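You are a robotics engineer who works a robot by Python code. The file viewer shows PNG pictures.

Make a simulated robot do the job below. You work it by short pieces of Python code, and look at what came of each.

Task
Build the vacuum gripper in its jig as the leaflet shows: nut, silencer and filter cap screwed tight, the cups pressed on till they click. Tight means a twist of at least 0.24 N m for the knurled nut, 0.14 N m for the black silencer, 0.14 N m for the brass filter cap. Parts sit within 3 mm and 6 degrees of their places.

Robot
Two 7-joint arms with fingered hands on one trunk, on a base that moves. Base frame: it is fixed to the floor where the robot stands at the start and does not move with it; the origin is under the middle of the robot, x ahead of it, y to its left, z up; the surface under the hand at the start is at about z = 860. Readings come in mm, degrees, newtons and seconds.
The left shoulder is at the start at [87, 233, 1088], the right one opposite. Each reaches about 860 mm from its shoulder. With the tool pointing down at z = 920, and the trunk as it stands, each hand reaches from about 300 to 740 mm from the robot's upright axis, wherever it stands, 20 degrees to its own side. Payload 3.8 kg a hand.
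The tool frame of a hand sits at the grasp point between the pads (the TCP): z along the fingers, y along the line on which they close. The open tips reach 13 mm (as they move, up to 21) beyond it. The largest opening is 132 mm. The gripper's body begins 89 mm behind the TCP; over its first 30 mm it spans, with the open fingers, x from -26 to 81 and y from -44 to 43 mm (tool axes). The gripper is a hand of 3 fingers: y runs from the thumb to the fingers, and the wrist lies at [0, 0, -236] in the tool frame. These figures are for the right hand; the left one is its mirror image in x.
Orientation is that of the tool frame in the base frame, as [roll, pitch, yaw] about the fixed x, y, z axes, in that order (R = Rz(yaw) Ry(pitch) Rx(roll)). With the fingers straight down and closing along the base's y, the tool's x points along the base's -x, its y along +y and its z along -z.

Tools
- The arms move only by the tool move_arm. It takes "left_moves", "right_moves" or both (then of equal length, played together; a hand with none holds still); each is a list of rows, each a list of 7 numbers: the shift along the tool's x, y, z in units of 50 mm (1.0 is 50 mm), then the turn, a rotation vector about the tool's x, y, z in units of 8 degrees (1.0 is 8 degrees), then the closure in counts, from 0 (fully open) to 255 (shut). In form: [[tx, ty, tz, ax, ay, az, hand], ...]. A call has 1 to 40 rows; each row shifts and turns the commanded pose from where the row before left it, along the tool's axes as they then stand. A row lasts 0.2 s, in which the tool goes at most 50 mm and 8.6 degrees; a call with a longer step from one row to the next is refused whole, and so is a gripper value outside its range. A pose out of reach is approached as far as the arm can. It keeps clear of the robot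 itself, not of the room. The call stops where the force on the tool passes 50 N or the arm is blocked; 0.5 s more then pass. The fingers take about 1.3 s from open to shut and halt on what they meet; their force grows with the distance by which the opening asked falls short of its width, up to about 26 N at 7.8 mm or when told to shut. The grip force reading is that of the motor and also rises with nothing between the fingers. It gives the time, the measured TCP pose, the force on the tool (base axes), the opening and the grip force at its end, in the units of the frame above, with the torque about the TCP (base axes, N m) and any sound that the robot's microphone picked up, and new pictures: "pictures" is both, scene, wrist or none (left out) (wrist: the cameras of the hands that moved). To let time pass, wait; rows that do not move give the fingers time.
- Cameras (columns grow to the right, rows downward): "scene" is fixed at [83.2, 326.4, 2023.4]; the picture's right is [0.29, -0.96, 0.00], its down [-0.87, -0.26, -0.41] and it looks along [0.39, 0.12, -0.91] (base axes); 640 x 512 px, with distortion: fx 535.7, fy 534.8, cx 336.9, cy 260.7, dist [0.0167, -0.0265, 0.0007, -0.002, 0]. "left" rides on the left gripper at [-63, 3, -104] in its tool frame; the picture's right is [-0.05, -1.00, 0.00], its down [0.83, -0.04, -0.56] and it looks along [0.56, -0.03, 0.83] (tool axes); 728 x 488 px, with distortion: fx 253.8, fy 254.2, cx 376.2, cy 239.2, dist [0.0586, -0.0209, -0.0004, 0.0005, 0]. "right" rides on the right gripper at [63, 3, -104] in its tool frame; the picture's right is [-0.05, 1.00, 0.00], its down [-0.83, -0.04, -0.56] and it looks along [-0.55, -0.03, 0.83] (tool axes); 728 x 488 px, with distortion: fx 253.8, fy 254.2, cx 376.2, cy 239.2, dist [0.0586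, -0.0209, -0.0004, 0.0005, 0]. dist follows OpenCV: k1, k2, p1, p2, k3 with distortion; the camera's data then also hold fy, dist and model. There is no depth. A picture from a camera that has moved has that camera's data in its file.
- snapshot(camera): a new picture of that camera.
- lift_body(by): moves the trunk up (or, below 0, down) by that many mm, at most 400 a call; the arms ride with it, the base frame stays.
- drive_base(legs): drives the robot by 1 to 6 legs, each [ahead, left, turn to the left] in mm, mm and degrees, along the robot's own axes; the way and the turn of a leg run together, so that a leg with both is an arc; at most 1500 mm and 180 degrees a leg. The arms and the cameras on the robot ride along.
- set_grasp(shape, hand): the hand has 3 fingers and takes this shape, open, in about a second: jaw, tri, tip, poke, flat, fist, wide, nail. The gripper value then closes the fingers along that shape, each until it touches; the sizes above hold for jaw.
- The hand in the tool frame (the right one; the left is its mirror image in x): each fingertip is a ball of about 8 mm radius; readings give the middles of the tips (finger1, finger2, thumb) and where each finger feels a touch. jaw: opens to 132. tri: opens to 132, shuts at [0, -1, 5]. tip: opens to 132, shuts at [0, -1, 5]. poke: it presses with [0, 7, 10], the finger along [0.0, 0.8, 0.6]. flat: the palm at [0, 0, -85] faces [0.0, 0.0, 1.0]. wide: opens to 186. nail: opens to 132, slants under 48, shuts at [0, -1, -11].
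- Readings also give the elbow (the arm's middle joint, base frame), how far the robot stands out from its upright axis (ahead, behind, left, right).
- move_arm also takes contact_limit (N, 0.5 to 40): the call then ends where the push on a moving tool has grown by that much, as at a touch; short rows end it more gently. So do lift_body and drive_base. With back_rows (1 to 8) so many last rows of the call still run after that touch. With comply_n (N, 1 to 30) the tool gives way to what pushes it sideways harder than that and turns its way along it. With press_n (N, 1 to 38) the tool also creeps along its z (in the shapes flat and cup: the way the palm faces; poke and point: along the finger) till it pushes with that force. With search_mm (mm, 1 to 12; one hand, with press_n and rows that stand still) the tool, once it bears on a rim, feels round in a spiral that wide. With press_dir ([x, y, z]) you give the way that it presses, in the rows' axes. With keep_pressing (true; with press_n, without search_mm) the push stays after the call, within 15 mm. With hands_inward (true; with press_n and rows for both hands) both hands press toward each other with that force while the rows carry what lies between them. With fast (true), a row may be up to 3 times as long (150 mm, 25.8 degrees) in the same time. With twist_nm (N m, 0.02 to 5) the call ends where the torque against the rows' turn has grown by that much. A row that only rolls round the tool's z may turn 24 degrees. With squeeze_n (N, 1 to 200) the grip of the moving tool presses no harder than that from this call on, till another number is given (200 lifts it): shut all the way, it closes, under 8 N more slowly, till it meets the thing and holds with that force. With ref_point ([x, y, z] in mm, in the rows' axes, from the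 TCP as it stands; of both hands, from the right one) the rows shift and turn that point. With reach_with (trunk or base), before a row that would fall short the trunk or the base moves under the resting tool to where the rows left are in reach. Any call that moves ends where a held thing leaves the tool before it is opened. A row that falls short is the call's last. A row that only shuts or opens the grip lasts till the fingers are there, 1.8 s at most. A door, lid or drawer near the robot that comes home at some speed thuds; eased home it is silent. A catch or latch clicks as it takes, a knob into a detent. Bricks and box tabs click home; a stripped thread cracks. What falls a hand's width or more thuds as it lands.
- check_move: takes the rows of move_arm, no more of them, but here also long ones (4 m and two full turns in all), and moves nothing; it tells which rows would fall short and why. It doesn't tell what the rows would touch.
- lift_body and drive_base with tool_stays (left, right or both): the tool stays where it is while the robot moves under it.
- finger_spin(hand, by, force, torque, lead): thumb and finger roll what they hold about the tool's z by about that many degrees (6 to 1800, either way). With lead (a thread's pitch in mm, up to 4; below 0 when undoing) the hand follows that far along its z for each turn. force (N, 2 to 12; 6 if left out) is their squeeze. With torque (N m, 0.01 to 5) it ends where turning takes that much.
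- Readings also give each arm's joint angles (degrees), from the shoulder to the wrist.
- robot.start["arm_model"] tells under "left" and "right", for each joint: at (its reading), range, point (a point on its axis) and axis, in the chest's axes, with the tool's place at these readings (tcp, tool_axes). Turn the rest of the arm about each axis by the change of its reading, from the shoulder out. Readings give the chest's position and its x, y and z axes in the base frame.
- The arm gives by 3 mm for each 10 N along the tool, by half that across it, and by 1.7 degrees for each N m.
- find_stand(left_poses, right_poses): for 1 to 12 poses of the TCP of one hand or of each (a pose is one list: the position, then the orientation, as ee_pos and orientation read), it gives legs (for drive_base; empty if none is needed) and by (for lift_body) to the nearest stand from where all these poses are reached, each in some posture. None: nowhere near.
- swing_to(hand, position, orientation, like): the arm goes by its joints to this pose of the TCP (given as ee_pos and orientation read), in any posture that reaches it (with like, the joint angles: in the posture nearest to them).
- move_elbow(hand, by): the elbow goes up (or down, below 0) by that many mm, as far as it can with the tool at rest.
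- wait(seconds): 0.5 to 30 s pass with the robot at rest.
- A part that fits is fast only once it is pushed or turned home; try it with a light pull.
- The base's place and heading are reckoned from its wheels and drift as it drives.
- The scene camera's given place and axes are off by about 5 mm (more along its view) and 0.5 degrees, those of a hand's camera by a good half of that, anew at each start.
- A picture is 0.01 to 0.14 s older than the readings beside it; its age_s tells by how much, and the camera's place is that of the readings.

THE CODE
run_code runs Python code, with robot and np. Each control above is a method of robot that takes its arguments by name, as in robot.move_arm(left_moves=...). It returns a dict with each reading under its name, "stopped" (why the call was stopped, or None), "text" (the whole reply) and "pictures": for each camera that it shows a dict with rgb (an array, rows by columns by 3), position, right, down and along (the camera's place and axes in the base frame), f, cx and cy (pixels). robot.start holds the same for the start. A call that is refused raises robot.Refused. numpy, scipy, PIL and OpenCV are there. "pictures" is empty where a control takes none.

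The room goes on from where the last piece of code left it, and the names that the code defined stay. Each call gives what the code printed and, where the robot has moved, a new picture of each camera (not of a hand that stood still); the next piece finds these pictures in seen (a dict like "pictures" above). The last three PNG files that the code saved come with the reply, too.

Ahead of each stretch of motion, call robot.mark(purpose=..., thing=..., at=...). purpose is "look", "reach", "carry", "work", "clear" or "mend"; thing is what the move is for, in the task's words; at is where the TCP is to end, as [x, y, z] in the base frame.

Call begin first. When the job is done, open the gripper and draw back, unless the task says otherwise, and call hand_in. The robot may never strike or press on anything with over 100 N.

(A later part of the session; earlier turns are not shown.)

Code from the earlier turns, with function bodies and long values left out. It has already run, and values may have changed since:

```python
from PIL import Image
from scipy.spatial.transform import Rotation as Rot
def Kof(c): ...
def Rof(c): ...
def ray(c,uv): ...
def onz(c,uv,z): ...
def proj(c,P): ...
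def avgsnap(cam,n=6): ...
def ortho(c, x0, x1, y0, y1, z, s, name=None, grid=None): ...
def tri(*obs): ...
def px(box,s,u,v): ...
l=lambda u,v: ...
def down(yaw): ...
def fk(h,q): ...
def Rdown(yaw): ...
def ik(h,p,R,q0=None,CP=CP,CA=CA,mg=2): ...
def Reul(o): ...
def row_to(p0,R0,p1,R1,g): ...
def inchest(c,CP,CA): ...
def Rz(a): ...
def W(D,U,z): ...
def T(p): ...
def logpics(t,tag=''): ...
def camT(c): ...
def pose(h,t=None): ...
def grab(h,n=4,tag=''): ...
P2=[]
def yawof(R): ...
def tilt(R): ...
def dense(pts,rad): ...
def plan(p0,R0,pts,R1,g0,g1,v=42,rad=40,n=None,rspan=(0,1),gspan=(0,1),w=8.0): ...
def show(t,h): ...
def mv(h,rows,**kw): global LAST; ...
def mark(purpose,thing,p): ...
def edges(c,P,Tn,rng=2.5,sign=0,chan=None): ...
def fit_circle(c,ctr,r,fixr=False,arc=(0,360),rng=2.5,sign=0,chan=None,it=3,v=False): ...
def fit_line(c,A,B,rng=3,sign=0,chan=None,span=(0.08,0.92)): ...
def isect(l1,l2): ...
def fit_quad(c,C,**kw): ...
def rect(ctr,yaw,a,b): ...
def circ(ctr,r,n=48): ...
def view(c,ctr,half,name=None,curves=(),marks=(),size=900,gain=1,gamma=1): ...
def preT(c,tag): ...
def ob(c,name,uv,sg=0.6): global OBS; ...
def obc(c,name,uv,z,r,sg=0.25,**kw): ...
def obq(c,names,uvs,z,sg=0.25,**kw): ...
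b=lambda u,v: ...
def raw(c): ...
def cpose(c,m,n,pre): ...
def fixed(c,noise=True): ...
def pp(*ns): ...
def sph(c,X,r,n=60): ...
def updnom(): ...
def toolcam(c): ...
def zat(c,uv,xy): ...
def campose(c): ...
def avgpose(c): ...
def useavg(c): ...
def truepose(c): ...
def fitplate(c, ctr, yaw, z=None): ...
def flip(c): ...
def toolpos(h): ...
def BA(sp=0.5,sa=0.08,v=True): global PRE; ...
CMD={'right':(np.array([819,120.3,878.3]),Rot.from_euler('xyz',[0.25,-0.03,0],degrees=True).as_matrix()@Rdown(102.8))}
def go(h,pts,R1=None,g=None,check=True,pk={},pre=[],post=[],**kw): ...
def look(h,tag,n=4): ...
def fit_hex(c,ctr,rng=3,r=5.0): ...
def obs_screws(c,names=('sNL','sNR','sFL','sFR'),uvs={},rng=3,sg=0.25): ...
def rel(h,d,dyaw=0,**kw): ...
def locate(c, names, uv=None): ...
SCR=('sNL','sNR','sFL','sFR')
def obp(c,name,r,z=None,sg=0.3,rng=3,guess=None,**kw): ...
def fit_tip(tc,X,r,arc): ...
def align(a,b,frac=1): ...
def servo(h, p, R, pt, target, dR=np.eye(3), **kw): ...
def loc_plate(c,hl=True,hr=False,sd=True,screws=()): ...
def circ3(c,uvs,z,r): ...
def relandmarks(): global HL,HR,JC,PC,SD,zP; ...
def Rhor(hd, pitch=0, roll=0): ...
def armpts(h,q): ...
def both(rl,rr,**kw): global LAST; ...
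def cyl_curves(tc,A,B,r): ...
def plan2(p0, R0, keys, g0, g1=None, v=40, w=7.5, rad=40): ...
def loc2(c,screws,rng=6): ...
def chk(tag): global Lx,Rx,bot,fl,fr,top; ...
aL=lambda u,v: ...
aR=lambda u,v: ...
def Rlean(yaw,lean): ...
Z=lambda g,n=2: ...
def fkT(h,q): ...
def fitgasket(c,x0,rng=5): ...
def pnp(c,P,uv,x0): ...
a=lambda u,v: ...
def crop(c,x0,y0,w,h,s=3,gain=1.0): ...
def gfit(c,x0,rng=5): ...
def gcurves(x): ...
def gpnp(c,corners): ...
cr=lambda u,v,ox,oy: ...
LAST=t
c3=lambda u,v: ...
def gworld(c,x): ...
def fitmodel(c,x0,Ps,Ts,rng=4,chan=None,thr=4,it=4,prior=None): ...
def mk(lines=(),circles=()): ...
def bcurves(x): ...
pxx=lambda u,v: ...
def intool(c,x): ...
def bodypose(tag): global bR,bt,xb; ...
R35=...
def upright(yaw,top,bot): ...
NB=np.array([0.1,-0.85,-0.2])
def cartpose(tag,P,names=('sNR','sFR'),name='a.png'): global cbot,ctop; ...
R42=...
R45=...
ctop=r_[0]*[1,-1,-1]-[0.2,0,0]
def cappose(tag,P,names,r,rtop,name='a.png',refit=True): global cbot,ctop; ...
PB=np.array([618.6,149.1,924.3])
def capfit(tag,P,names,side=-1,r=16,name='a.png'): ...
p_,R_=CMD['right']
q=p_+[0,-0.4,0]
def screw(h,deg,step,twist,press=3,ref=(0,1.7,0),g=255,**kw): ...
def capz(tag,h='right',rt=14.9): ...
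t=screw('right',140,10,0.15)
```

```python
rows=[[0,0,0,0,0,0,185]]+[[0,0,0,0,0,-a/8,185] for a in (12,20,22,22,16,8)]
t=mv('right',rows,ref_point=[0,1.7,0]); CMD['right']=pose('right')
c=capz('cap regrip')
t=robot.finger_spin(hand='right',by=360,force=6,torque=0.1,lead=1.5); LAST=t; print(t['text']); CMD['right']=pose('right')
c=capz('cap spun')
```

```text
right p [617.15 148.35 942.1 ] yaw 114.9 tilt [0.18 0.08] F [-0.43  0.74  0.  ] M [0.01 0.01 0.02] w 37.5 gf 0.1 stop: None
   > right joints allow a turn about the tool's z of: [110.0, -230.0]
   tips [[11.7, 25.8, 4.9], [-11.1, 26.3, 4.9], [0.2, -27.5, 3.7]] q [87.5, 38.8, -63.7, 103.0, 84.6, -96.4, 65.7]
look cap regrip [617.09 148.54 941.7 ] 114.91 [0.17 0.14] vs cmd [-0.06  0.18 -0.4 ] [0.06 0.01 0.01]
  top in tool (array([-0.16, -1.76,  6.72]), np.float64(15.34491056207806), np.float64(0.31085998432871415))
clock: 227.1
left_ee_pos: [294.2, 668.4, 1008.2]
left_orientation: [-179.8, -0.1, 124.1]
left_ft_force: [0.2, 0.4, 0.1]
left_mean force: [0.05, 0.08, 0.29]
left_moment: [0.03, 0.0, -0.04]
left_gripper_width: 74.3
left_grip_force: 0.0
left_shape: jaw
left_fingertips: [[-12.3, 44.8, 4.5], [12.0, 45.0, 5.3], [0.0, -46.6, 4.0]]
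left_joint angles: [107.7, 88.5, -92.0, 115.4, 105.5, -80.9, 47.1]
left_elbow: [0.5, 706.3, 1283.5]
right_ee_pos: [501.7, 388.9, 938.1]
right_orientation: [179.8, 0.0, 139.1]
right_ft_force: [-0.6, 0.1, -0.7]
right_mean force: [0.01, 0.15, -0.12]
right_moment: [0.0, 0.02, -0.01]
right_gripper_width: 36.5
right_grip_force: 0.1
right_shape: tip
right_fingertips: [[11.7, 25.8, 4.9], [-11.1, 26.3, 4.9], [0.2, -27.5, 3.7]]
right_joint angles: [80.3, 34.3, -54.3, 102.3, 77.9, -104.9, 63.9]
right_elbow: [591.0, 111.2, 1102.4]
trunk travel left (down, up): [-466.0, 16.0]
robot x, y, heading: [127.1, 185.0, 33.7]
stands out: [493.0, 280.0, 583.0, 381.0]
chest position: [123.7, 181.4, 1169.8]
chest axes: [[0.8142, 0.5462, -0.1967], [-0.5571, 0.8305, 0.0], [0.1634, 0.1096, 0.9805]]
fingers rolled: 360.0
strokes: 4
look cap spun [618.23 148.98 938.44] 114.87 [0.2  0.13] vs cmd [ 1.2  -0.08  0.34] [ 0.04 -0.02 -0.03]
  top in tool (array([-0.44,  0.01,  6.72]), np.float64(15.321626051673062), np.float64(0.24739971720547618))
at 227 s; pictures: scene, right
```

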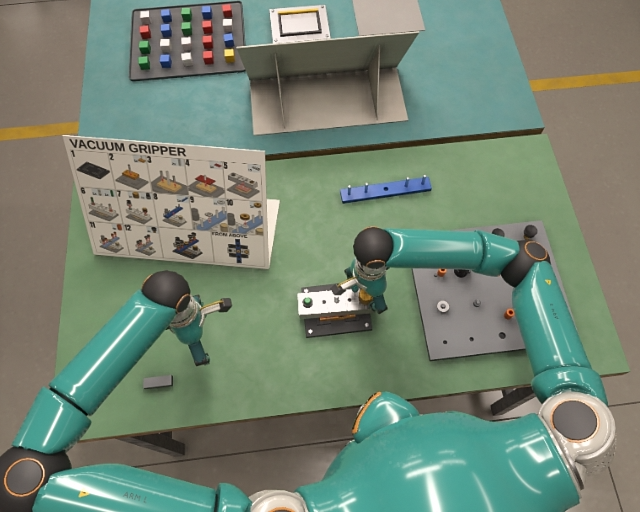

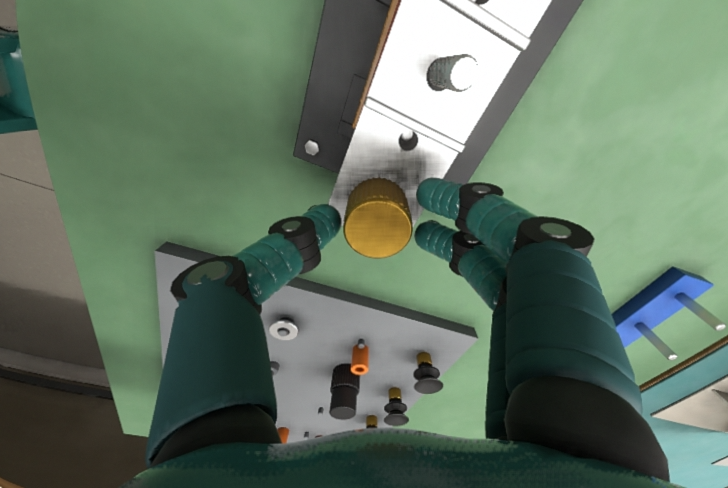

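```python
R48=c; obs_screws(c,names=('sNR',),rng=4); locate(c,SCR); cb=fixed(c)
BE2=mk([((-62,25,0),(40,25,0),40),((-50,-25,0),(25,-25,0),30)],[((-28,0,0),4.55,12,(120,300))])
x,e,n=fitmodel(cb,[619.5,213.1,916.3,0,0,89.4],*BE2,rng=3,prior=[3,.3,.01,.01,.01,.5]); Pn=x[:3]+Rz(x[5])@[-64,0,8]; print(x,e,n,Pn)
for z in (944,945,946,947): print(z,fit_circle(cb,[*Pn[:2],z],14.9,rng=2))
for z in (917,918,919,920): print(z,fit_circle(cb,[*Pn[:2],z],16,arc=(70,170),rng=2,fixr=True))
view(cb,Pn,(70,70),'a.png',curves=[cyl_curves(cb,[*Pn[:2],918.5],[*Pn[:2],945.5],16),circ([*Pn[:2],945.5],14.9),bcurves(x)[0]],size=1100,gain=1.2);
```

```text
cap spun sNR [0.25 0.04 0.  ] r 4.82 rms 0.07
n [-0.2  -0.02  0.03 -0.    0.01 -0.  ] res [-0.08 -0.01]
[620.03 212.3  916.3   -0.     0.    87.94] 0.19862714965829836 66 [617.73 148.34 924.3 ]
944 (array([618.2 , 147.73, 944.  ]), np.float64(15.340747884271659), np.float64(0.2873474034182475))
945 (array([617.97, 148.29, 945.  ]), np.float64(15.18738616789109), np.float64(0.28175435524231174))
946 (array([617.75, 148.86, 946.  ]), np.float64(15.058170267357093), np.float64(0.29263365636464655))
947 (array([617.54, 149.43, 947.  ]), np.float64(14.91645774342066), np.float64(0.29234094481722706))
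917 (array([618.16, 147.6 , 917.  ]), 16, np.float64(0.1520892841416889))
918 (array([618.04, 147.92, 918.  ]), 16, np.float64(0.14707909288472568))
919 (array([617.93, 148.24, 919.  ]), 16, np.float64(0.14183886478748195))
920 (array([617.8 , 148.56, 920.  ]), 16, np.float64(0.14218197905924554))
a.png origin (307, 140) scale 8
at 227 s; pictures: a.png
```

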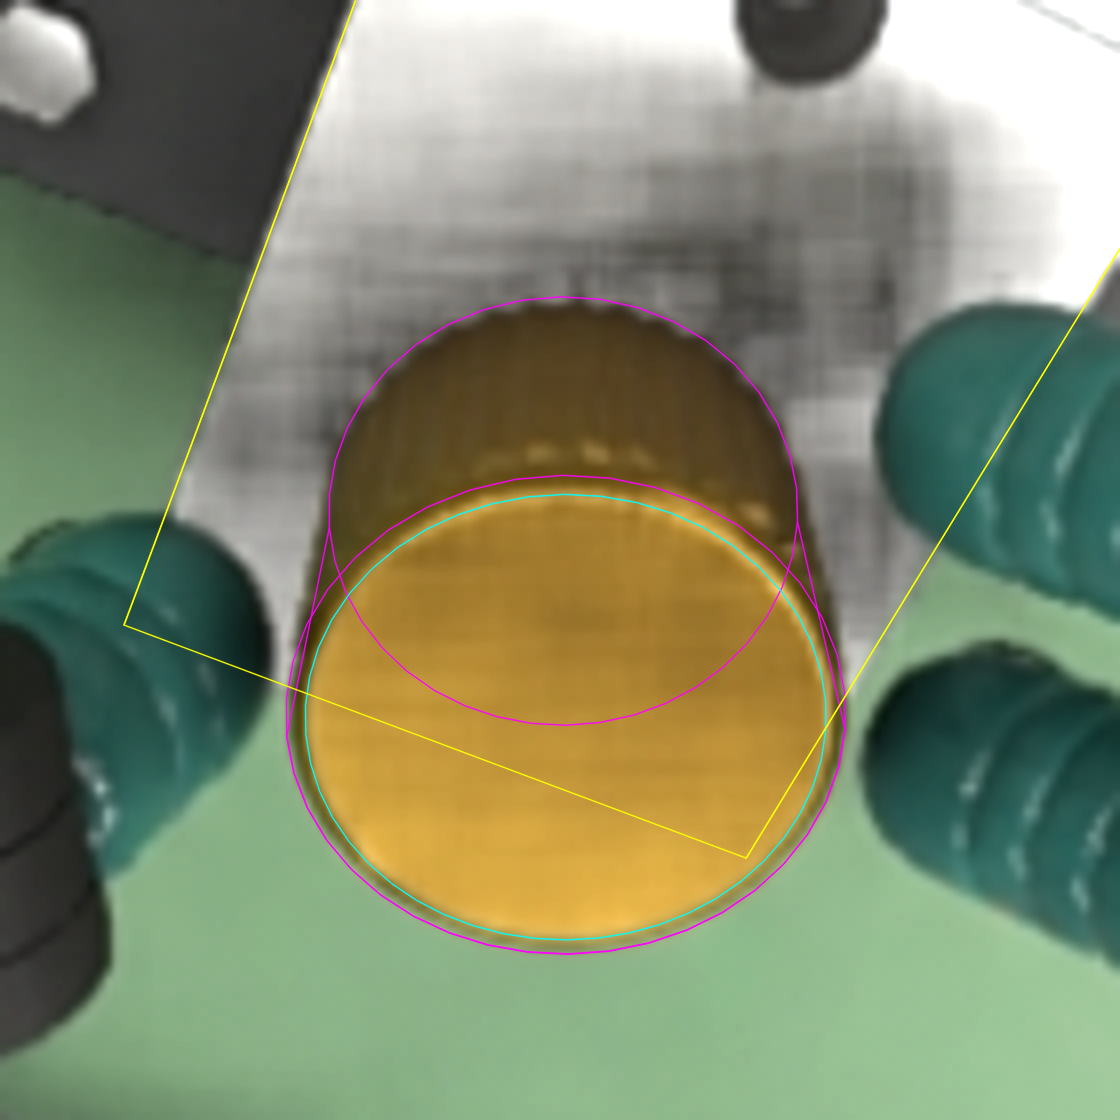

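```python
t=mv('right',[[-0.2/50,-1.4/50,-4.3/50,0,0,0,190],[0,0,0,0,0,0,215],[0,0,0,0,0,0,255],[0,0,0,0,0,0,255]],squeeze_n=14); CMD['right']=pose('right')
ctop=np.array([0.2,1.7,-3.0])
t=screw('right',98,9.8,0.2)
c=capz('cap 780')
```

```text
right p [616.92 148.57 942.2 ] yaw 114.9 tilt [0.18 0.08] F [ 0.64 -0.29  0.2 ] M [ 0.03 -0.01 -0.04] w 24.5 gf 14.2 stop: None
   > right_touch: [[9.6, 14.8, 4.1], [-9.0, 14.0, 4.1], [-0.2, -13.9, 3.5]]
   > right joints allow a turn about the tool's z of: [110.0, -230.0]
   tips [[11.9, 18.6, 4.9], [-11.5, 19.4, 5.0], [-0.3, -19.5, 4.0]] q [81.6, 35.3, -55.3, 102.9, 79.4, -104.0, 64.6]
right p [616.93 148.34 940.9 ] yaw 16.7 tilt [0.26 0.18] F [-0.32  0.26  1.8 ] M [-0.03 -0.03  0.03] w 24.1 gf 13.9 stop: None
   > right_touch: [[9.3, 13.5, 5.5], [-9.6, 14.4, 4.3], [-0.5, -14.8, 3.2]]
   > right joints allow a turn about the tool's z of: [10.0, -330.0]
   tips [[11.9, 18.6, 4.9], [-11.5, 19.4, 5.0], [-0.5, -21.4, 3.5]] q [76.1, 30.5, -47.6, 102.4, 73.1, -111.4, 160.8]
turned 98.2 (q7 96.2) sank 1.30 ['right_moment: [-0.01, -0.04, 0.03]']
look cap 780 [616.77 148.94 941.98] 16.63 [0.34 0.16] vs cmd [-0.16  0.6   1.08] [-0.02 -0.09 -0.07]
  top in tool (array([ 0.09, -1.13,  3.  ]), np.float64(15.15835402231914), np.float64(0.24551775872463755))
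at 231 s; pictures: scene, right
```

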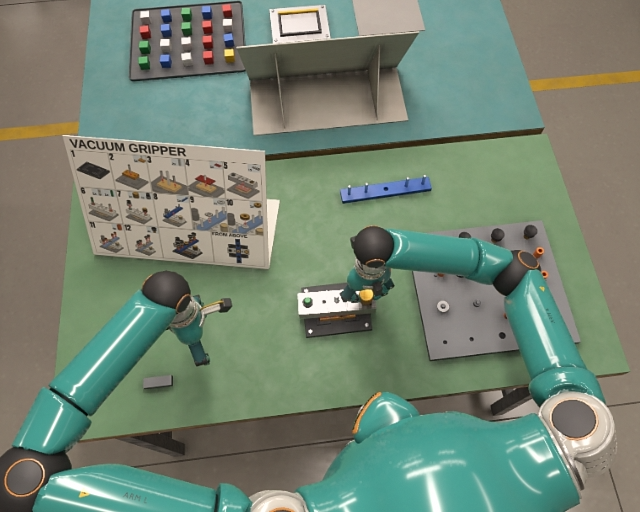

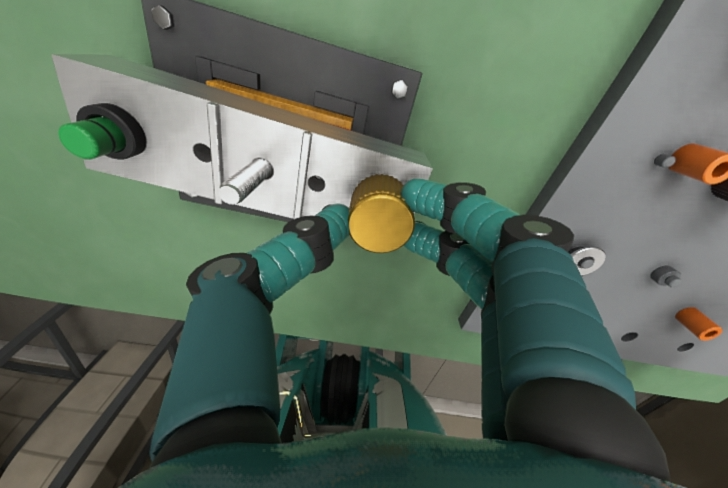

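```python
def unwind(h,deg,gopen,ref=(0,1.4,0),up=0.8,sq=14):
    n=int(np.ceil(deg/23.))+1; k=np.minimum(np.minimum(np.arange(n)+1.1,n-np.arange(n)+.1)/2.0,1); a=deg*k/k.sum()
    assert a.max()<24,a
    rows=[[0,0,-up/50,0,0,0,gopen]]+[[0,0,0,0,0,-float(x)/8,gopen] for x in a]+[[0,0,0,0,0,0,g] for g in (gopen+25,255,255)]
    t=mv(h,rows,ref_point=list(ref),squeeze_n=sq); CMD[h]=pose(h); return t
t=unwind('right',315,186)
t=screw('right',310,10,0.2,ref=(0,1.4,0))
c=capz('cap n')
```

```text
right p [619.43 149.52 941.2 ] yaw 331.6 tilt [-0.18  0.1 ] F [ 0.8  -0.91  0.2 ] M [-0.02  0.01  0.01] w 25.9 gf 14.2 stop: None
   > right_touch: [[7.2, 14.1, 5.5], [-8.8, 15.2, 4.7], [0.0, -15.6, 3.0]]
   > right joints allow a turn about the tool's z of: [320.0, -20.0]
   tips [[11.9, 18.6, 4.9], [-11.9, 20.5, 4.4], [1.0, -21.2, 2.5]] q [89.9, 39.6, -66.9, 102.1, 86.7, -93.6, -151.6]
right p [617.85 149.68 939.1 ] yaw 21.9 tilt [-0.07  0.19] F [0.97 1.43 2.1 ] M [-0.03 -0.03  0.13] w 25.4 gf 13.6 stop: None
   > right_touch: [[9.2, 13.9, 5.7], [-8.3, 15.5, 4.8], [-1.2, -14.1, 3.0]]
   > right joints allow a turn about the tool's z of: [10.0, -330.0]
   tips [[11.9, 18.6, 4.9], [-11.9, 20.5, 4.4], [-0.1, -20.1, 2.7]] q [77.7, 32.0, -50.4, 101.9, 75.0, -108.5, 155.9]
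turned 309.7 (q7 307.5) sank 2.10 ['right_moment: [-0.02, -0.04, 0.13]']
look cap n [617.84 149.22 939.69] 21.88 [-0.02  0.14] vs cmd [-0.02 -0.46  0.59] [-0.05 -0.06 -0.02]
  top in tool (array([-1.8 , -1.41,  3.  ]), np.float64(15.415004358416425), np.float64(0.24923284694463554))
at 243 s; pictures: scene, right
```

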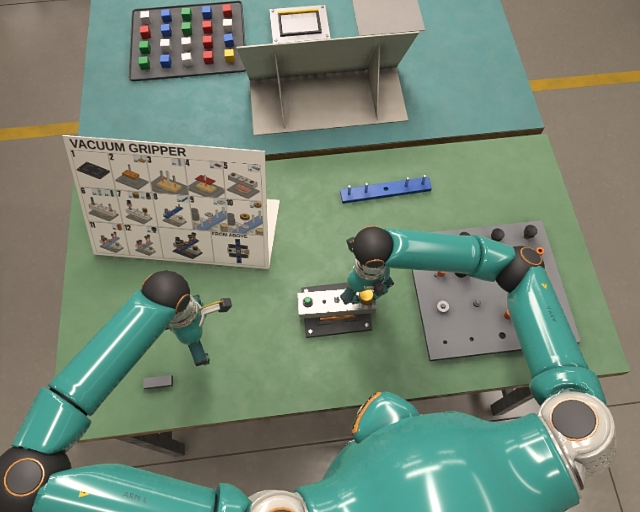

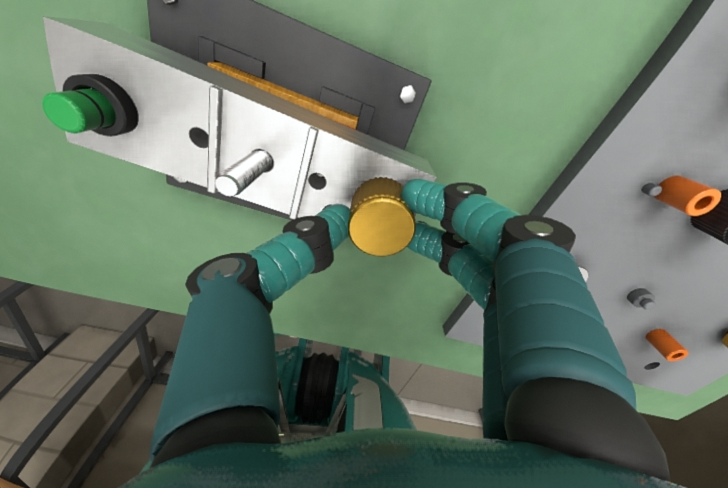

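```python
BE3=mk([((-80,-25,0),(80,-25,0),50),((25,25,0),(70,25,0),14),((85,-22,0),(85,-12,0),5)],[((-28,0,0),4.55,16),((28,0,0),4.55,10,(-100,100))])
def capworld(c,name=None):
    obs_screws(c,names=('sFR',),rng=4); locate(c,SCR); cb=fixed(c)
    x,e,n=fitmodel(cb,[619.8,212.8,916.3,0,0,88.5],*BE3,rng=4,prior=[3,3,3,.01,.01,3]); Pn=x[:3]+Rz(x[5])@[-64,0,0]; print(c['tag'],'body',x,e,n)
    p,R=truepose(c); tc=flip(toolcam(c)); r_=fit_circle(tc,[0,-1.5,5],15.2,rng=4); uv=proj(tc,r_[0]); d=ray(cb,[uv])[0]; o=cb['position']
    s=((Pn-o)[:2]@d[:2])/(d[:2]@d[:2]); top=o+s*d; print('   cap top',top,'over body',top[2]-x[2],'axis',Pn,'hand z',p[2])
    if name: view(cb,Pn+[0,0,15],(50,50),name,curves=[cyl_curves(cb,top-[0,0,27],top,16),circ(top,15.2),circ(Pn,16)],size=1000,gain=1.3)
cs=[c_ for c_ in P2 if c_['tag'] in('cap 320','cap 780','cap n')]
capworld(cs[0]); capworld(cs[1],'a.png'); capworld(cs[2],'b.png')
```

```text
cap 320 sFR [-0.58 -0.4   0.  ] r 4.71 rms 0.11
n [ 0.48  0.32 -0.05  0.02 -0.03  0.  ] res [-0.09 -0.19]
cap 320 body [620.51 213.47 917.25   0.     0.    87.85] 0.09530846240198305 93
   cap top [618.13 149.46 947.23] over body 29.985669035758974 axis [618.11 149.52 917.25] hand z 941.6439620345595
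cap 780 sFR [-0.1  -0.87  0.  ] r 4.68 rms 0.08
n [ 0.08  0.7  -0.06  0.04 -0.   -0.  ] res [-0.27 -0.1 ]
cap 780 body [619.46 212.63 916.61  -0.     0.    87.95] 0.1023971118963537 92
   cap top [617.18 148.62 944.75] over body 28.14917338331827 axis [617.16 148.67 916.61] hand z 941.9030297189767
a.png origin (330, 163) scale 10
cap n sFR [-0.33 -1.1   0.  ] r 4.71 rms 0.10
n [ 0.27  0.89 -0.12  0.05 -0.01  0.  ] res [-0.3  -0.21]
cap n body [620.48 212.53 917.55   0.     0.    87.63] 0.10126993428167595 93
   cap top [617.86 148.54 944.08] over body 26.53504007079971 axis [617.84 148.58 917.55] hand z 939.5417065963936
b.png origin (331, 167) scale 10
at 243 s; pictures: a.png, b.png
```

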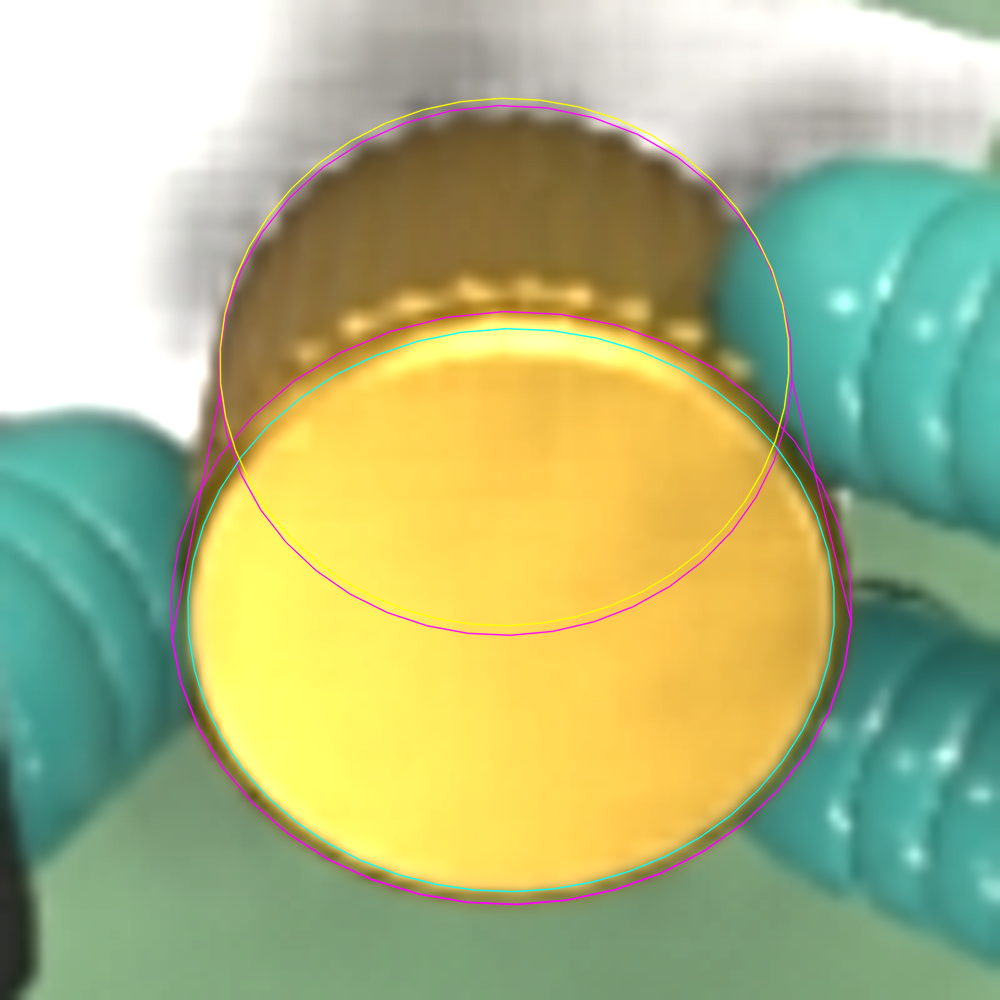

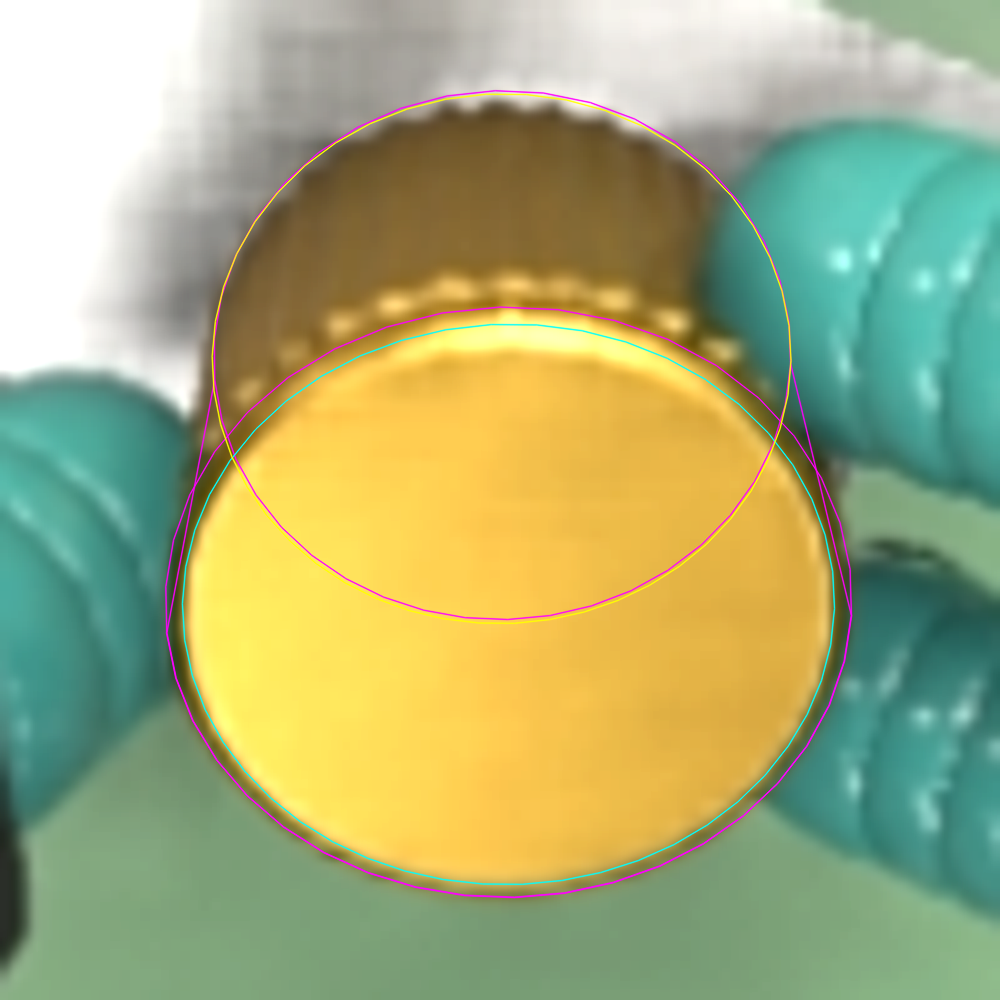

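```python
def mom(h='right',n=6):
    return None
t=screw('right',10,2,0.12,press=None,ref=(0,1.4,0),squeeze_n=22)
print([l for l in t['text'].split('\n') if 'right' in l or 'sound' in l])
Ms=[]
for i in range(3):
    t=robot.wait(seconds=0.5); LAST=t; Ms.append(t['right_moment'])
print(Ms)
```

```text
right p [617.32 149.7  938.6 ] yaw 12.4 tilt [0.05 0.22] F [-0.24  2.63  3.5 ] M [-0.02 -0.05  0.19] w 25.4 gf 21.9 stop: None
   > right_touch: [[9.7, 12.9, 3.5], [-7.6, 15.2, 4.4], [-0.5, -14.2, 2.5]]
   > right joints allow a turn about the tool's z of: [0.0, -340.0]
   tips [[11.8, 18.5, 4.5], [-11.9, 20.5, 4.4], [-0.1, -20.1, 2.7]] q [81.8, 35.3, -56.2, 102.2, 79.4, -103.0, 166.8]
turned 9.5 (q7 10.9) sank 0.50 ['right_moment: [0.0, -0.05, 0.19]']
['right_ee_pos: [501.7, 389.6, 938.6]', 'right_orientation: [-179.8, -0.1, 36.6]', 'right_ft_force: [-1.3, 2.3, 3.5]', 'right_moment: [0.0, -0.05, 0.19]', 'right_gripper_width: 25.4', 'right_grip_force: 21.9', 'right_shape: tip', 'right_fingertips: [[11.8, 18.5, 4.5], [-11.9, 20.5, 4.4], [-0.1, -20.1, 2.7]]', 'right_touch: [[9.7, 12.9, 3.5], [-7.6, 15.2, 4.4], [-0.5, -14.2, 2.5]]', 'right_joint angles: [81.8, 35.3, -56.2, 102.2, 79.4, -103.0, 166.8]', 'right_elbow: [593.6, 113.1, 1113.5]', "right joints allow a turn about the tool's z of: [0.0, -340.0]"]
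[[-0.03, -0.02, 0.22], [0.0, -0.02, 0.18], [0.0, -0.01, 0.19]]
at 246 s; pictures: scene, right
```

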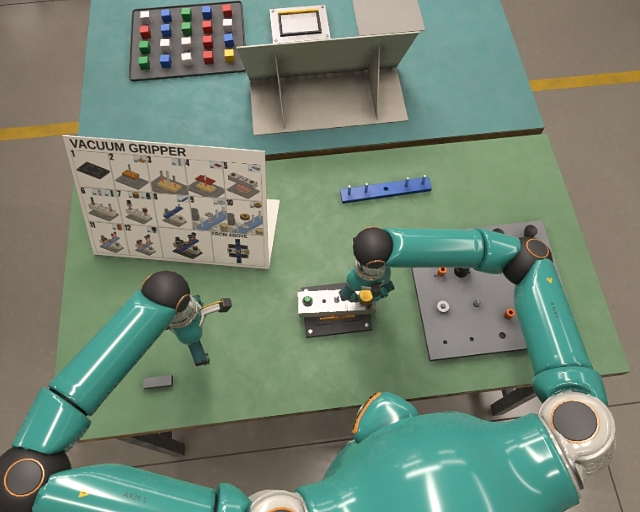

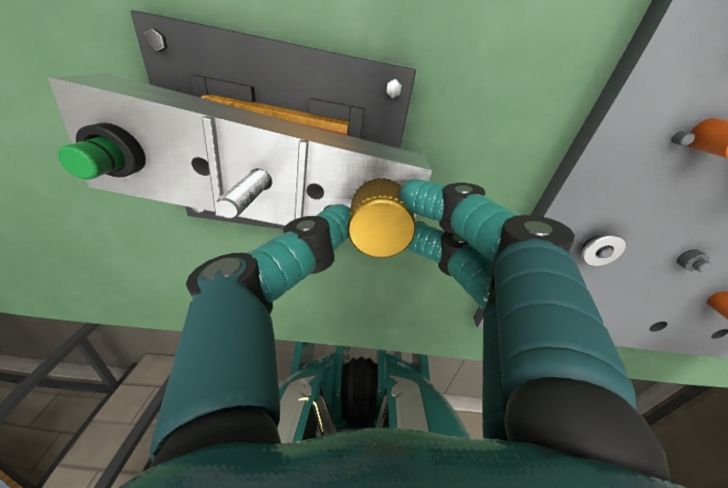

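```python
c45=fixed(R45); c42=fixed(R42)
S0=np.array([676,-87.3,918.])
for cc in (c45,c42,fixed(R35)): print(fit_circle(cc,S0,13.5,rng=3))
I1=view(c45,S0-[0,0,20],(45,60),curves=[cyl_curves(c45,S0-[0,0,44],S0-[0,0,24],16),circ(S0,14)],size=900,gain=2.5)
I2=view(c42,S0-[0,0,20],(34,45),curves=[cyl_curves(c42,S0-[0,0,44],S0-[0,0,24],16),circ(S0,14)],size=900,gain=2.5)
h_=min(len(I1),len(I2)); Image.fromarray(np.hstack([I1[:h_],I2[:h_]])).save('a.png')
```

```text
(array([675.1 , -86.06, 918.  ]), np.float64(13.889418019875272), np.float64(0.2573985056091536))
(array([679.01, -85.44, 918.  ]), np.float64(13.219071564807813), np.float64(0.31446483263671365))
(array([678.37, -85.44, 918.  ]), np.float64(13.310631212304735), np.float64(0.631684250453656))
at 246 s; pictures: a.png
```

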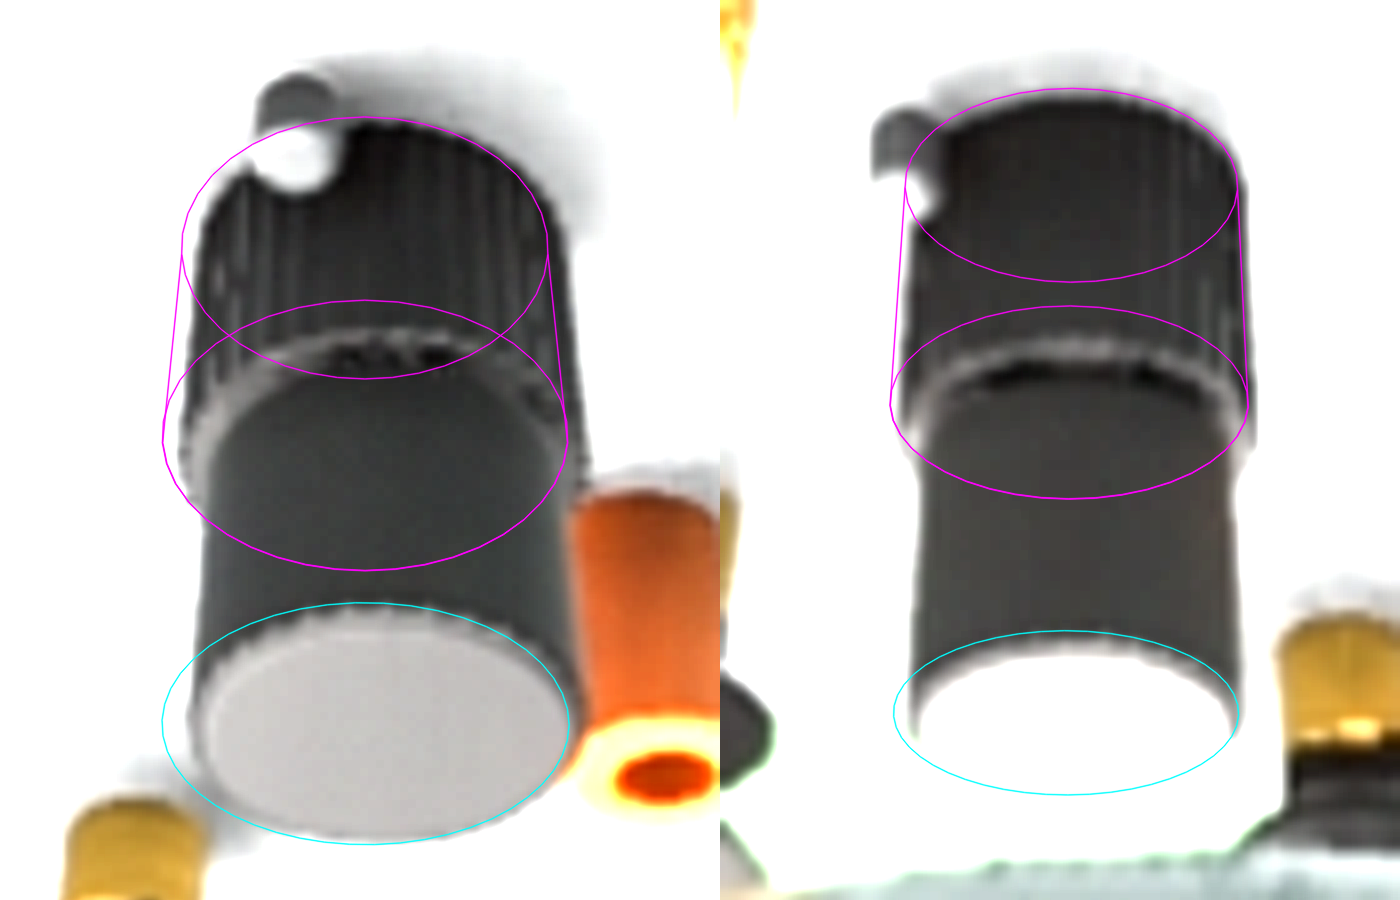

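```python
def flight(p0,y0,pts,y1,g0,g1,v=35,w=18,rad=30,rspan=(0,1),R0=None,R1=None):
    # tool down; yaw runs from y0 to y1 (any amount); small tilts of R0/R1 blend
    P=dense([p0]+list(pts),rad); s=np.r_[0,np.cumsum(np.linalg.norm(np.diff(P,axis=0),axis=1))]
    R0=Rdown(y0) if R0 is None else R0; R1=Rdown(y1) if R1 is None else R1
    e0=Rot.from_matrix(R0@Rdown(y0).T).as_rotvec(); e1=Rot.from_matrix(R1@Rdown(y1).T).as_rotvec()
    for n in range(4,41):
        k=np.minimum(np.minimum(np.arange(n)+.8,n-np.arange(n)-.4)/2.0,1); u=np.cumsum(k)/k.sum()
        ur=np.clip((u-rspan[0])/(rspan[1]-rspan[0]),0,1); ur=0.6*ur+0.4*(3*ur**2-2*ur**3)
        rows=[];p,R=p0,R0
        for i in range(n):
            pn=np.array([np.interp(u[i]*s[-1],s,P[:,j]) for j in range(3)]); Rn=Rot.from_rotvec(e0+(e1-e0)*u[i]).as_matrix()@Rdown(y0+(y1-y0)*ur[i])
            rows.append([float(x) for x in row_to(p,R,pn,Rn,g0+(g1-g0)*u[i])]); p,R=pn,Rn
        A=np.array(rows)
        if (np.linalg.norm(A[:,:3],axis=1)*50).max()<=v and (np.linalg.norm(A[:,3:6],axis=1)*8).max()<=w: return rows
    raise ValueError('too long')
S0=np.array([675.2,-86.3,919.]); Rs=Rdown(288); pg=np.array([*S0[:2],896.5])-1.5*Rs[:,1]
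mark('clear','brass filter cap',CMD['right'][0]+[0,0,45])
t=mv('right',[[0,0,0,0,0,0,186]]); CMD['right']=pose('right')
p0,R0=CMD['right']; y0=yawof(R0)
ph=pg+[0,0,52]
rows=flight(p0,y0,[p0+[0,0,50],ph+[-5,25,30],ph],288,186,165,v=30,w=19,rspan=(0.08,0.97),R0=R0)
c=robot.check_move(right_moves=rows)['text']; print(len(rows),c)
if c.startswith('every row'):
    mark('reach','black silencer',pg)
    t=mv('right',rows,fast=True); CMD['right']=(ph,Rs)
    R49=look('right','over silencer',4); cb=fixed(R49)
    r_=fit_circle(cb,S0,13,rng=4); print(r_)
    rh=fit_circle(cb,[*S0[:2],874],16,arc=(288-60,288+60),rng=3,fixr=True); print(rh)
    view(cb,S0-[0,0,20],(70,70),'a.png',curves=[cyl_curves(cb,rh[0],rh[0]+[0,0,23],16),circ(r_[0],r_[1])],size=1000,gain=1.8);
```

```text
right p [619.4  149.21 938.3 ] yaw 11.9 tilt [0.15 0.24] F [ 0.94 -0.1   0.  ] M [-0.01 -0.02  0.02] w 35.9 gf 0.1 stop: None
   > right joints allow a turn about the tool's z of: [0.0, -340.0]
   tips [[12.3, 24.6, 5.2], [-12.0, 25.2, 5.0], [0.0, -26.1, 4.2]] q [81.7, 35.4, -56.2, 102.3, 79.3, -103.0, 167.2]
22 every row is in reach
right fingertips at the last pose, as now bent (base frame): [[640.0, 173.0, 944.0], [624.0, 191.0, 944.0], [670.0, 216.0, 945.0]]
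right p [676.42 -84.95 949.2 ] yaw 288.1 tilt [0. 0.] F [ 0.23 -0.21  0.  ] M [ 0.01 -0.01  0.01] w 46.9 gf 0.1 stop: None
   > right joints allow a turn about the tool's z of: [310.0, -30.0]
   tips [[12.7, 30.4, 5.6], [-11.6, 30.3, 4.2], [-0.2, -31.5, 4.0]] q [72.7, 73.2, -53.6, 109.3, 89.7, -93.2, -136.6]
look over silencer [675.23 -84.45 949.  ] 288.10 [-0.   -0.03] vs cmd [-1.4   1.39  0.5 ] [-0.03  0.    0.1 ]
(array([675.35, -86.98, 919.  ]), np.float64(13.756519103146545), np.float64(0.07984278115747695))
(array([675.18, -86.08, 874.  ]), 16, np.float64(0.2471347968548214))
a.png origin (309, 111) scale 7
at 252 s; pictures: scene, right, a.png
```

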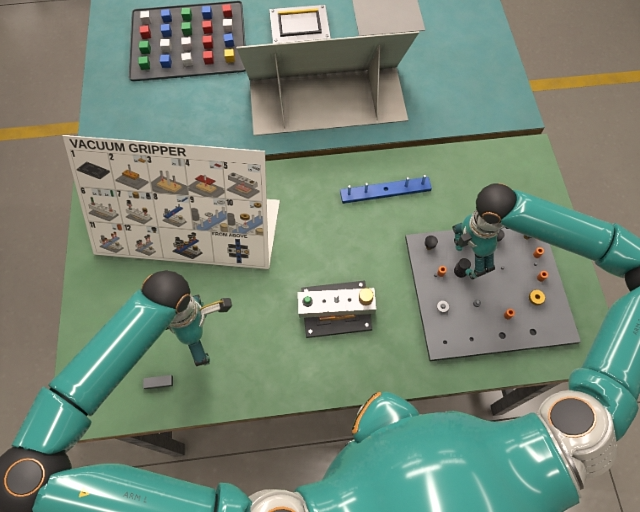

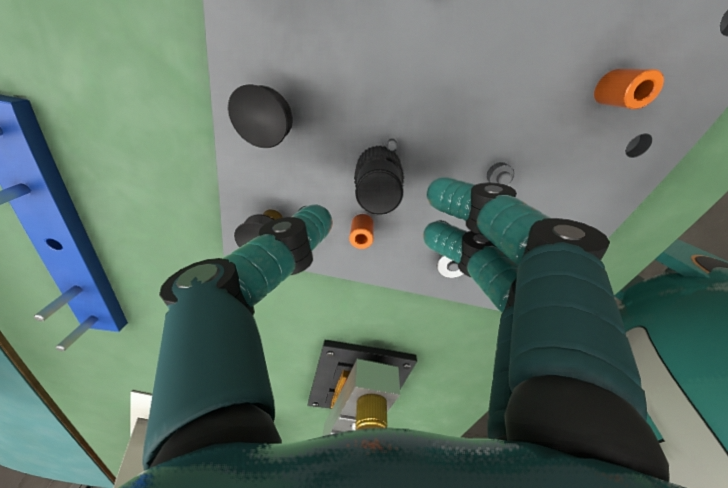

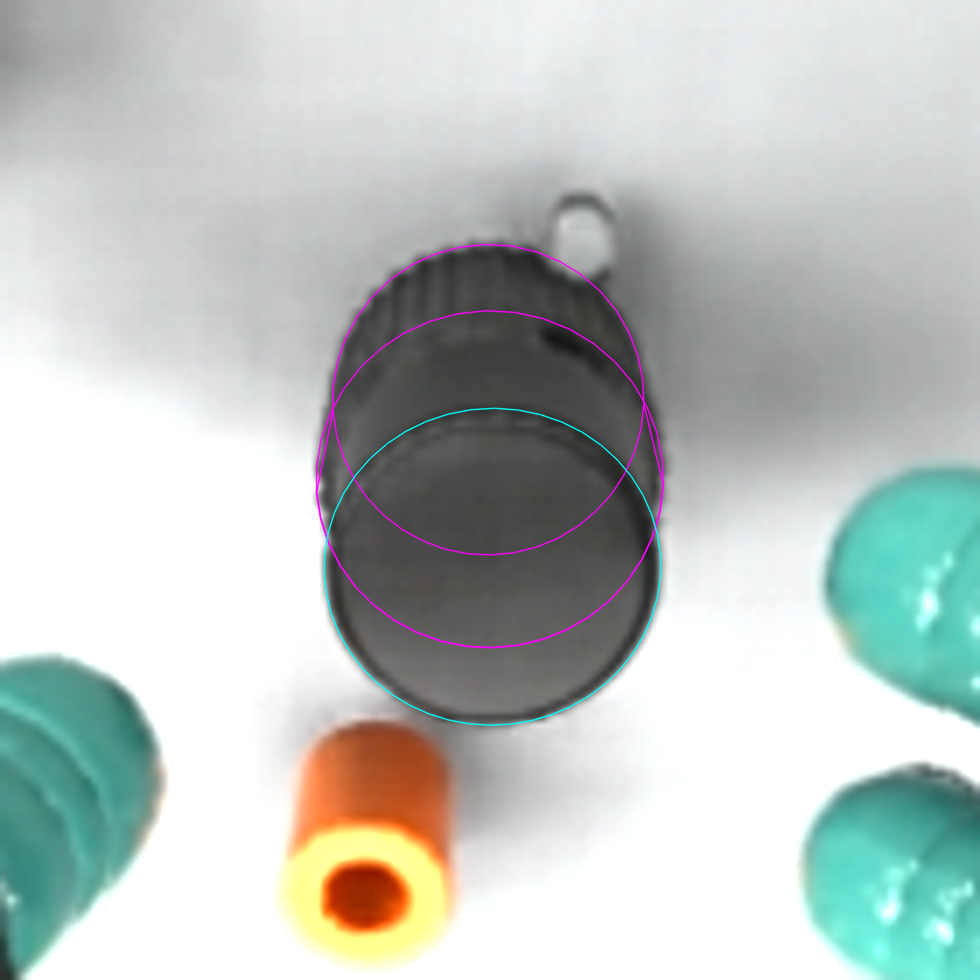

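```python
S0=np.array([675.2,-86.1,917.]); pg=np.array([*S0[:2],897])-1.5*Rs[:,1]
t=go('right',[pg],g=168,pk=dict(v=11),post=Z(168,1))
R50=look('right','at silencer',4); tc=flip(toolcam(R50)); p,R=avgpose(R50); g=(R.T@(S0-p))*[1,-1,-1]
r_=fit_circle(tc,g,13.9,rng=4); print(g,r_)
rh=fit_circle(tc,g-[0,0,43],16,arc=(-70,20),rng=3,fixr=True); print(rh)
if abs(r_[0][0])<2.5 and abs(r_[0][1]+1.5)<2.5:
    t=mv('right',[[0,0,0,0,0,0,g_] for g_ in (188,205,235,255)],squeeze_n=20)
    R50=look('right','silencer gripped',4); tc=flip(toolcam(R50)); r_=fit_circle(tc,g,13.9,rng=4); print(r_)
    rh=fit_circle(tc,g-[0,0,43],16,arc=(0,70),rng=3,fixr=True); print(rh)
view(tc,g-[0,0,20],(70,70),'a.png',curves=[cyl_curves(tc,rh[0],rh[0]+[0,0,25],16),circ(r_[0],r_[1])],size=1000,gain=1.8);
```

```text
right p [674.9 -85.9 897.1] yaw 288.1 tilt [ 0.03 -0.1 ] F [ 0.3   0.42 -0.3 ] M [-0.   -0.03 -0.02] w 46.9 gf 0.0 stop: None
   > right joints allow a turn about the tool's z of: [310.0, -30.0]
   tips [[12.7, 30.4, 5.6], [-11.6, 30.3, 4.2], [-0.2, -31.5, 4.0]] q [68.7, 71.5, -57.6, 108.4, 84.8, -87.4, -137.0]
look at silencer [674.76 -85.41 896.83] 288.05 [-0.05 -0.11] vs cmd [-1.86  0.22 -0.17] [-0.11  0.05  0.05]
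[ 0.82  0.17 20.17] (array([-0.11, -1.51, 20.17]), np.float64(14.001688995580825), np.float64(0.18524576426153108))
(array([  0.42,  -1.47, -22.83]), 16, np.float64(0.20305424022123816))
right p [674.81 -86.09 897.1 ] yaw 288.0 tilt [ 0.03 -0.1 ] F [-0.16  0.62  0.4 ] M [-0.    0.02  0.02] w 27.7 gf 20.2 stop: None
   > right_touch: [[7.6, 16.1, 3.4], [-8.6, 15.5, 3.6], [0.9, -13.7, 2.7]]
   > right joints allow a turn about the tool's z of: [310.0, -30.0]
   tips [[12.0, 19.5, 3.5], [-12.7, 20.6, 4.6], [0.5, -19.4, 3.2]] q [68.7, 71.5, -57.5, 108.4, 84.8, -87.4, -137.0]
look silencer gripped [674.63 -85.57 896.88] 287.99 [-0.05 -0.11] vs cmd [-1.99  0.06 -0.12] [-0.11  0.05 -0.01]
(array([-0.72, -1.18, 20.17]), np.float64(14.4814464222352), np.float64(0.3959721501396496))
(array([  0.38,   0.37, -22.83]), 16, np.float64(0.39504621405954726))
a.png origin (308, 151) scale 7
at 255 s; pictures: scene, right, a.png
```

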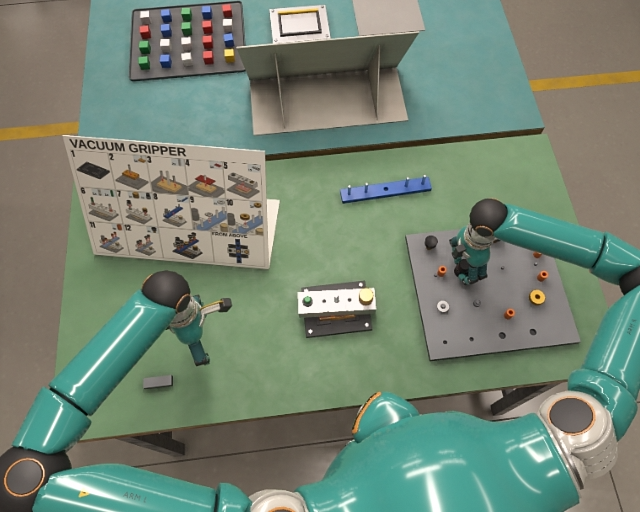

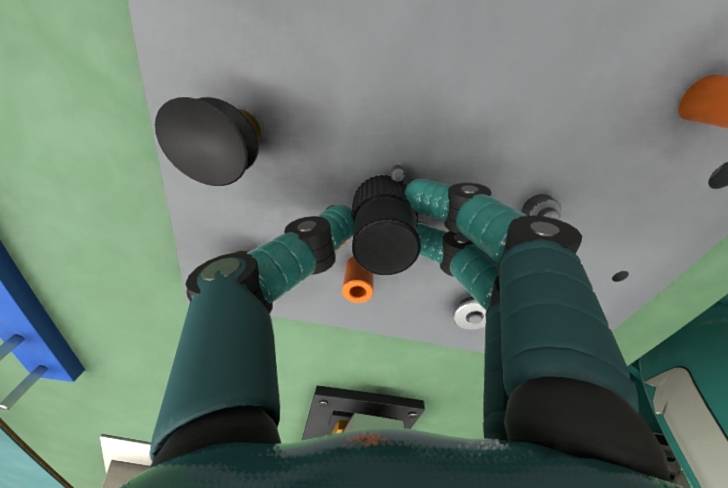

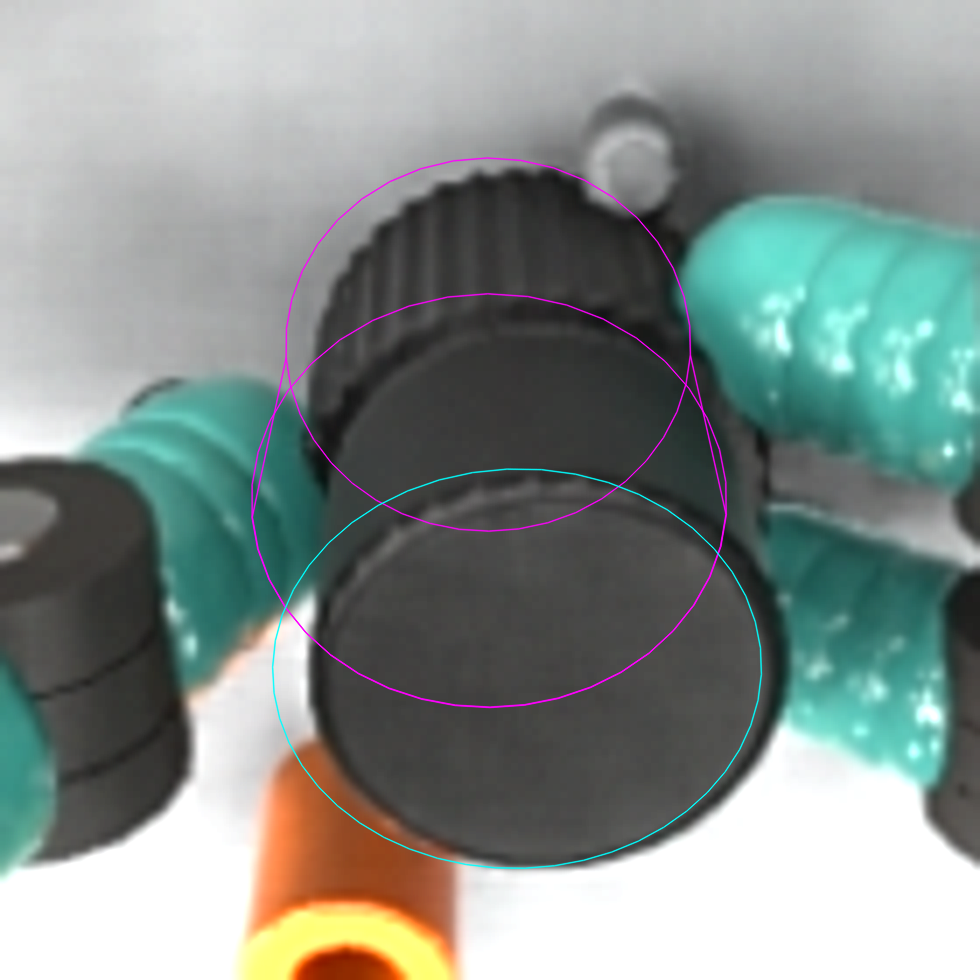

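```python
r_=fit_circle(tc,[-0.9,-3.0,20.2],14,rng=2); rh=fit_circle(tc,[-0.4,-2.2,-22.8],16,arc=(0,70),rng=2,fixr=True); print(r_,rh)
ctop=r_[0]*[1,-1,-1]; cbot=rh[0]*[1,-1,-1]
view(tc,g-[0,0,20],(70,70),'b.png',curves=[cyl_curves(tc,rh[0],rh[0]+(r_[0]-rh[0])*25/43,16),circ(r_[0],r_[1])],size=1000,gain=1.8);
PK=np.array([622.7,276.6,924.3]); Rt=Rdown(338)
pt=np.array([*PK[:2],933.5])-Rt@cbot-NB*0.7
p0,R0=CMD['right']
rows=flight(p0,288,[p0+[0,0,95],np.array([640,150,1003.]),pt+[0,-10,42],pt+[0,0,26]],338,255,255,v=40,w=8,rspan=(0.15,0.9),rad=35)
r3=plan(pt+[0,0,26],Rt,[pt],Rt,255,255,v=6)
turn=[[0,0,0,0,0,3,255]]*13
c=robot.check_move(right_moves=rows+r3+[[0,0,.25,0,0,0,255]]+turn)['text']; print(len(rows),c)
if c.startswith('every row'):
    mark('carry','black silencer',[*PK[:2],945])
    t=mv('right',rows+r3+Z(255,1)); CMD['right']=(pt,Rt)
    R51=look('right','silencer over port',4); cb=fixed(R51); p,R=truepose(R51)
    view(cb,PK,(150,130),'a.png',curves=[cyl_curves(cb,p+R@cbot,p+R@ctop,16),circ(PK-[0,0,8],11.5),bcurves([620.2,212.6,916.3,0,0,87.7])[0]],size=1200,gain=1.3)
```

```text
(array([-1.02, -3.07, 20.2 ]), np.float64(14.227094272298148), np.float64(0.20194406463950404)) (array([ -0.67,  -2.23, -22.8 ]), 16, np.float64(0.1363194527510116))
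b.png origin (308, 151) scale 7
14 every row is in reach
right fingertips at the last pose, as now bent (base frame): [[476.0, 506.0, 940.0], [461.0, 488.0, 940.0], [439.0, 522.0, 941.0]]
right p [621.67 278.43 955.8 ] yaw 337.8 tilt [-0.17 -0.15] F [ 0.23 -0.21 -0.9 ] M [ 0.02  0.   -0.02] w 27.8 gf 19.5 stop: None
   > right_touch: [[7.6, 15.5, 4.0], [-9.2, 14.8, 4.3], [-0.1, -12.9, 3.2]]
   > right joints allow a turn about the tool's z of: [340.0, -10.0]
   tips [[12.0, 19.5, 3.5], [-12.1, 19.7, 4.4], [0.5, -19.4, 3.2]] q [98.6, 17.7, -67.6, 75.8, 86.0, -94.7, -160.6]
look silencer over port [621.23 278.51 956.69] 337.77 [-0.19 -0.06] vs cmd [-2.86 -0.5   0.25] [-0.06  0.19 -0.23]
a.png origin (230, 61) scale 4
at 260 s; pictures: scene, right, b.png, a.png
```

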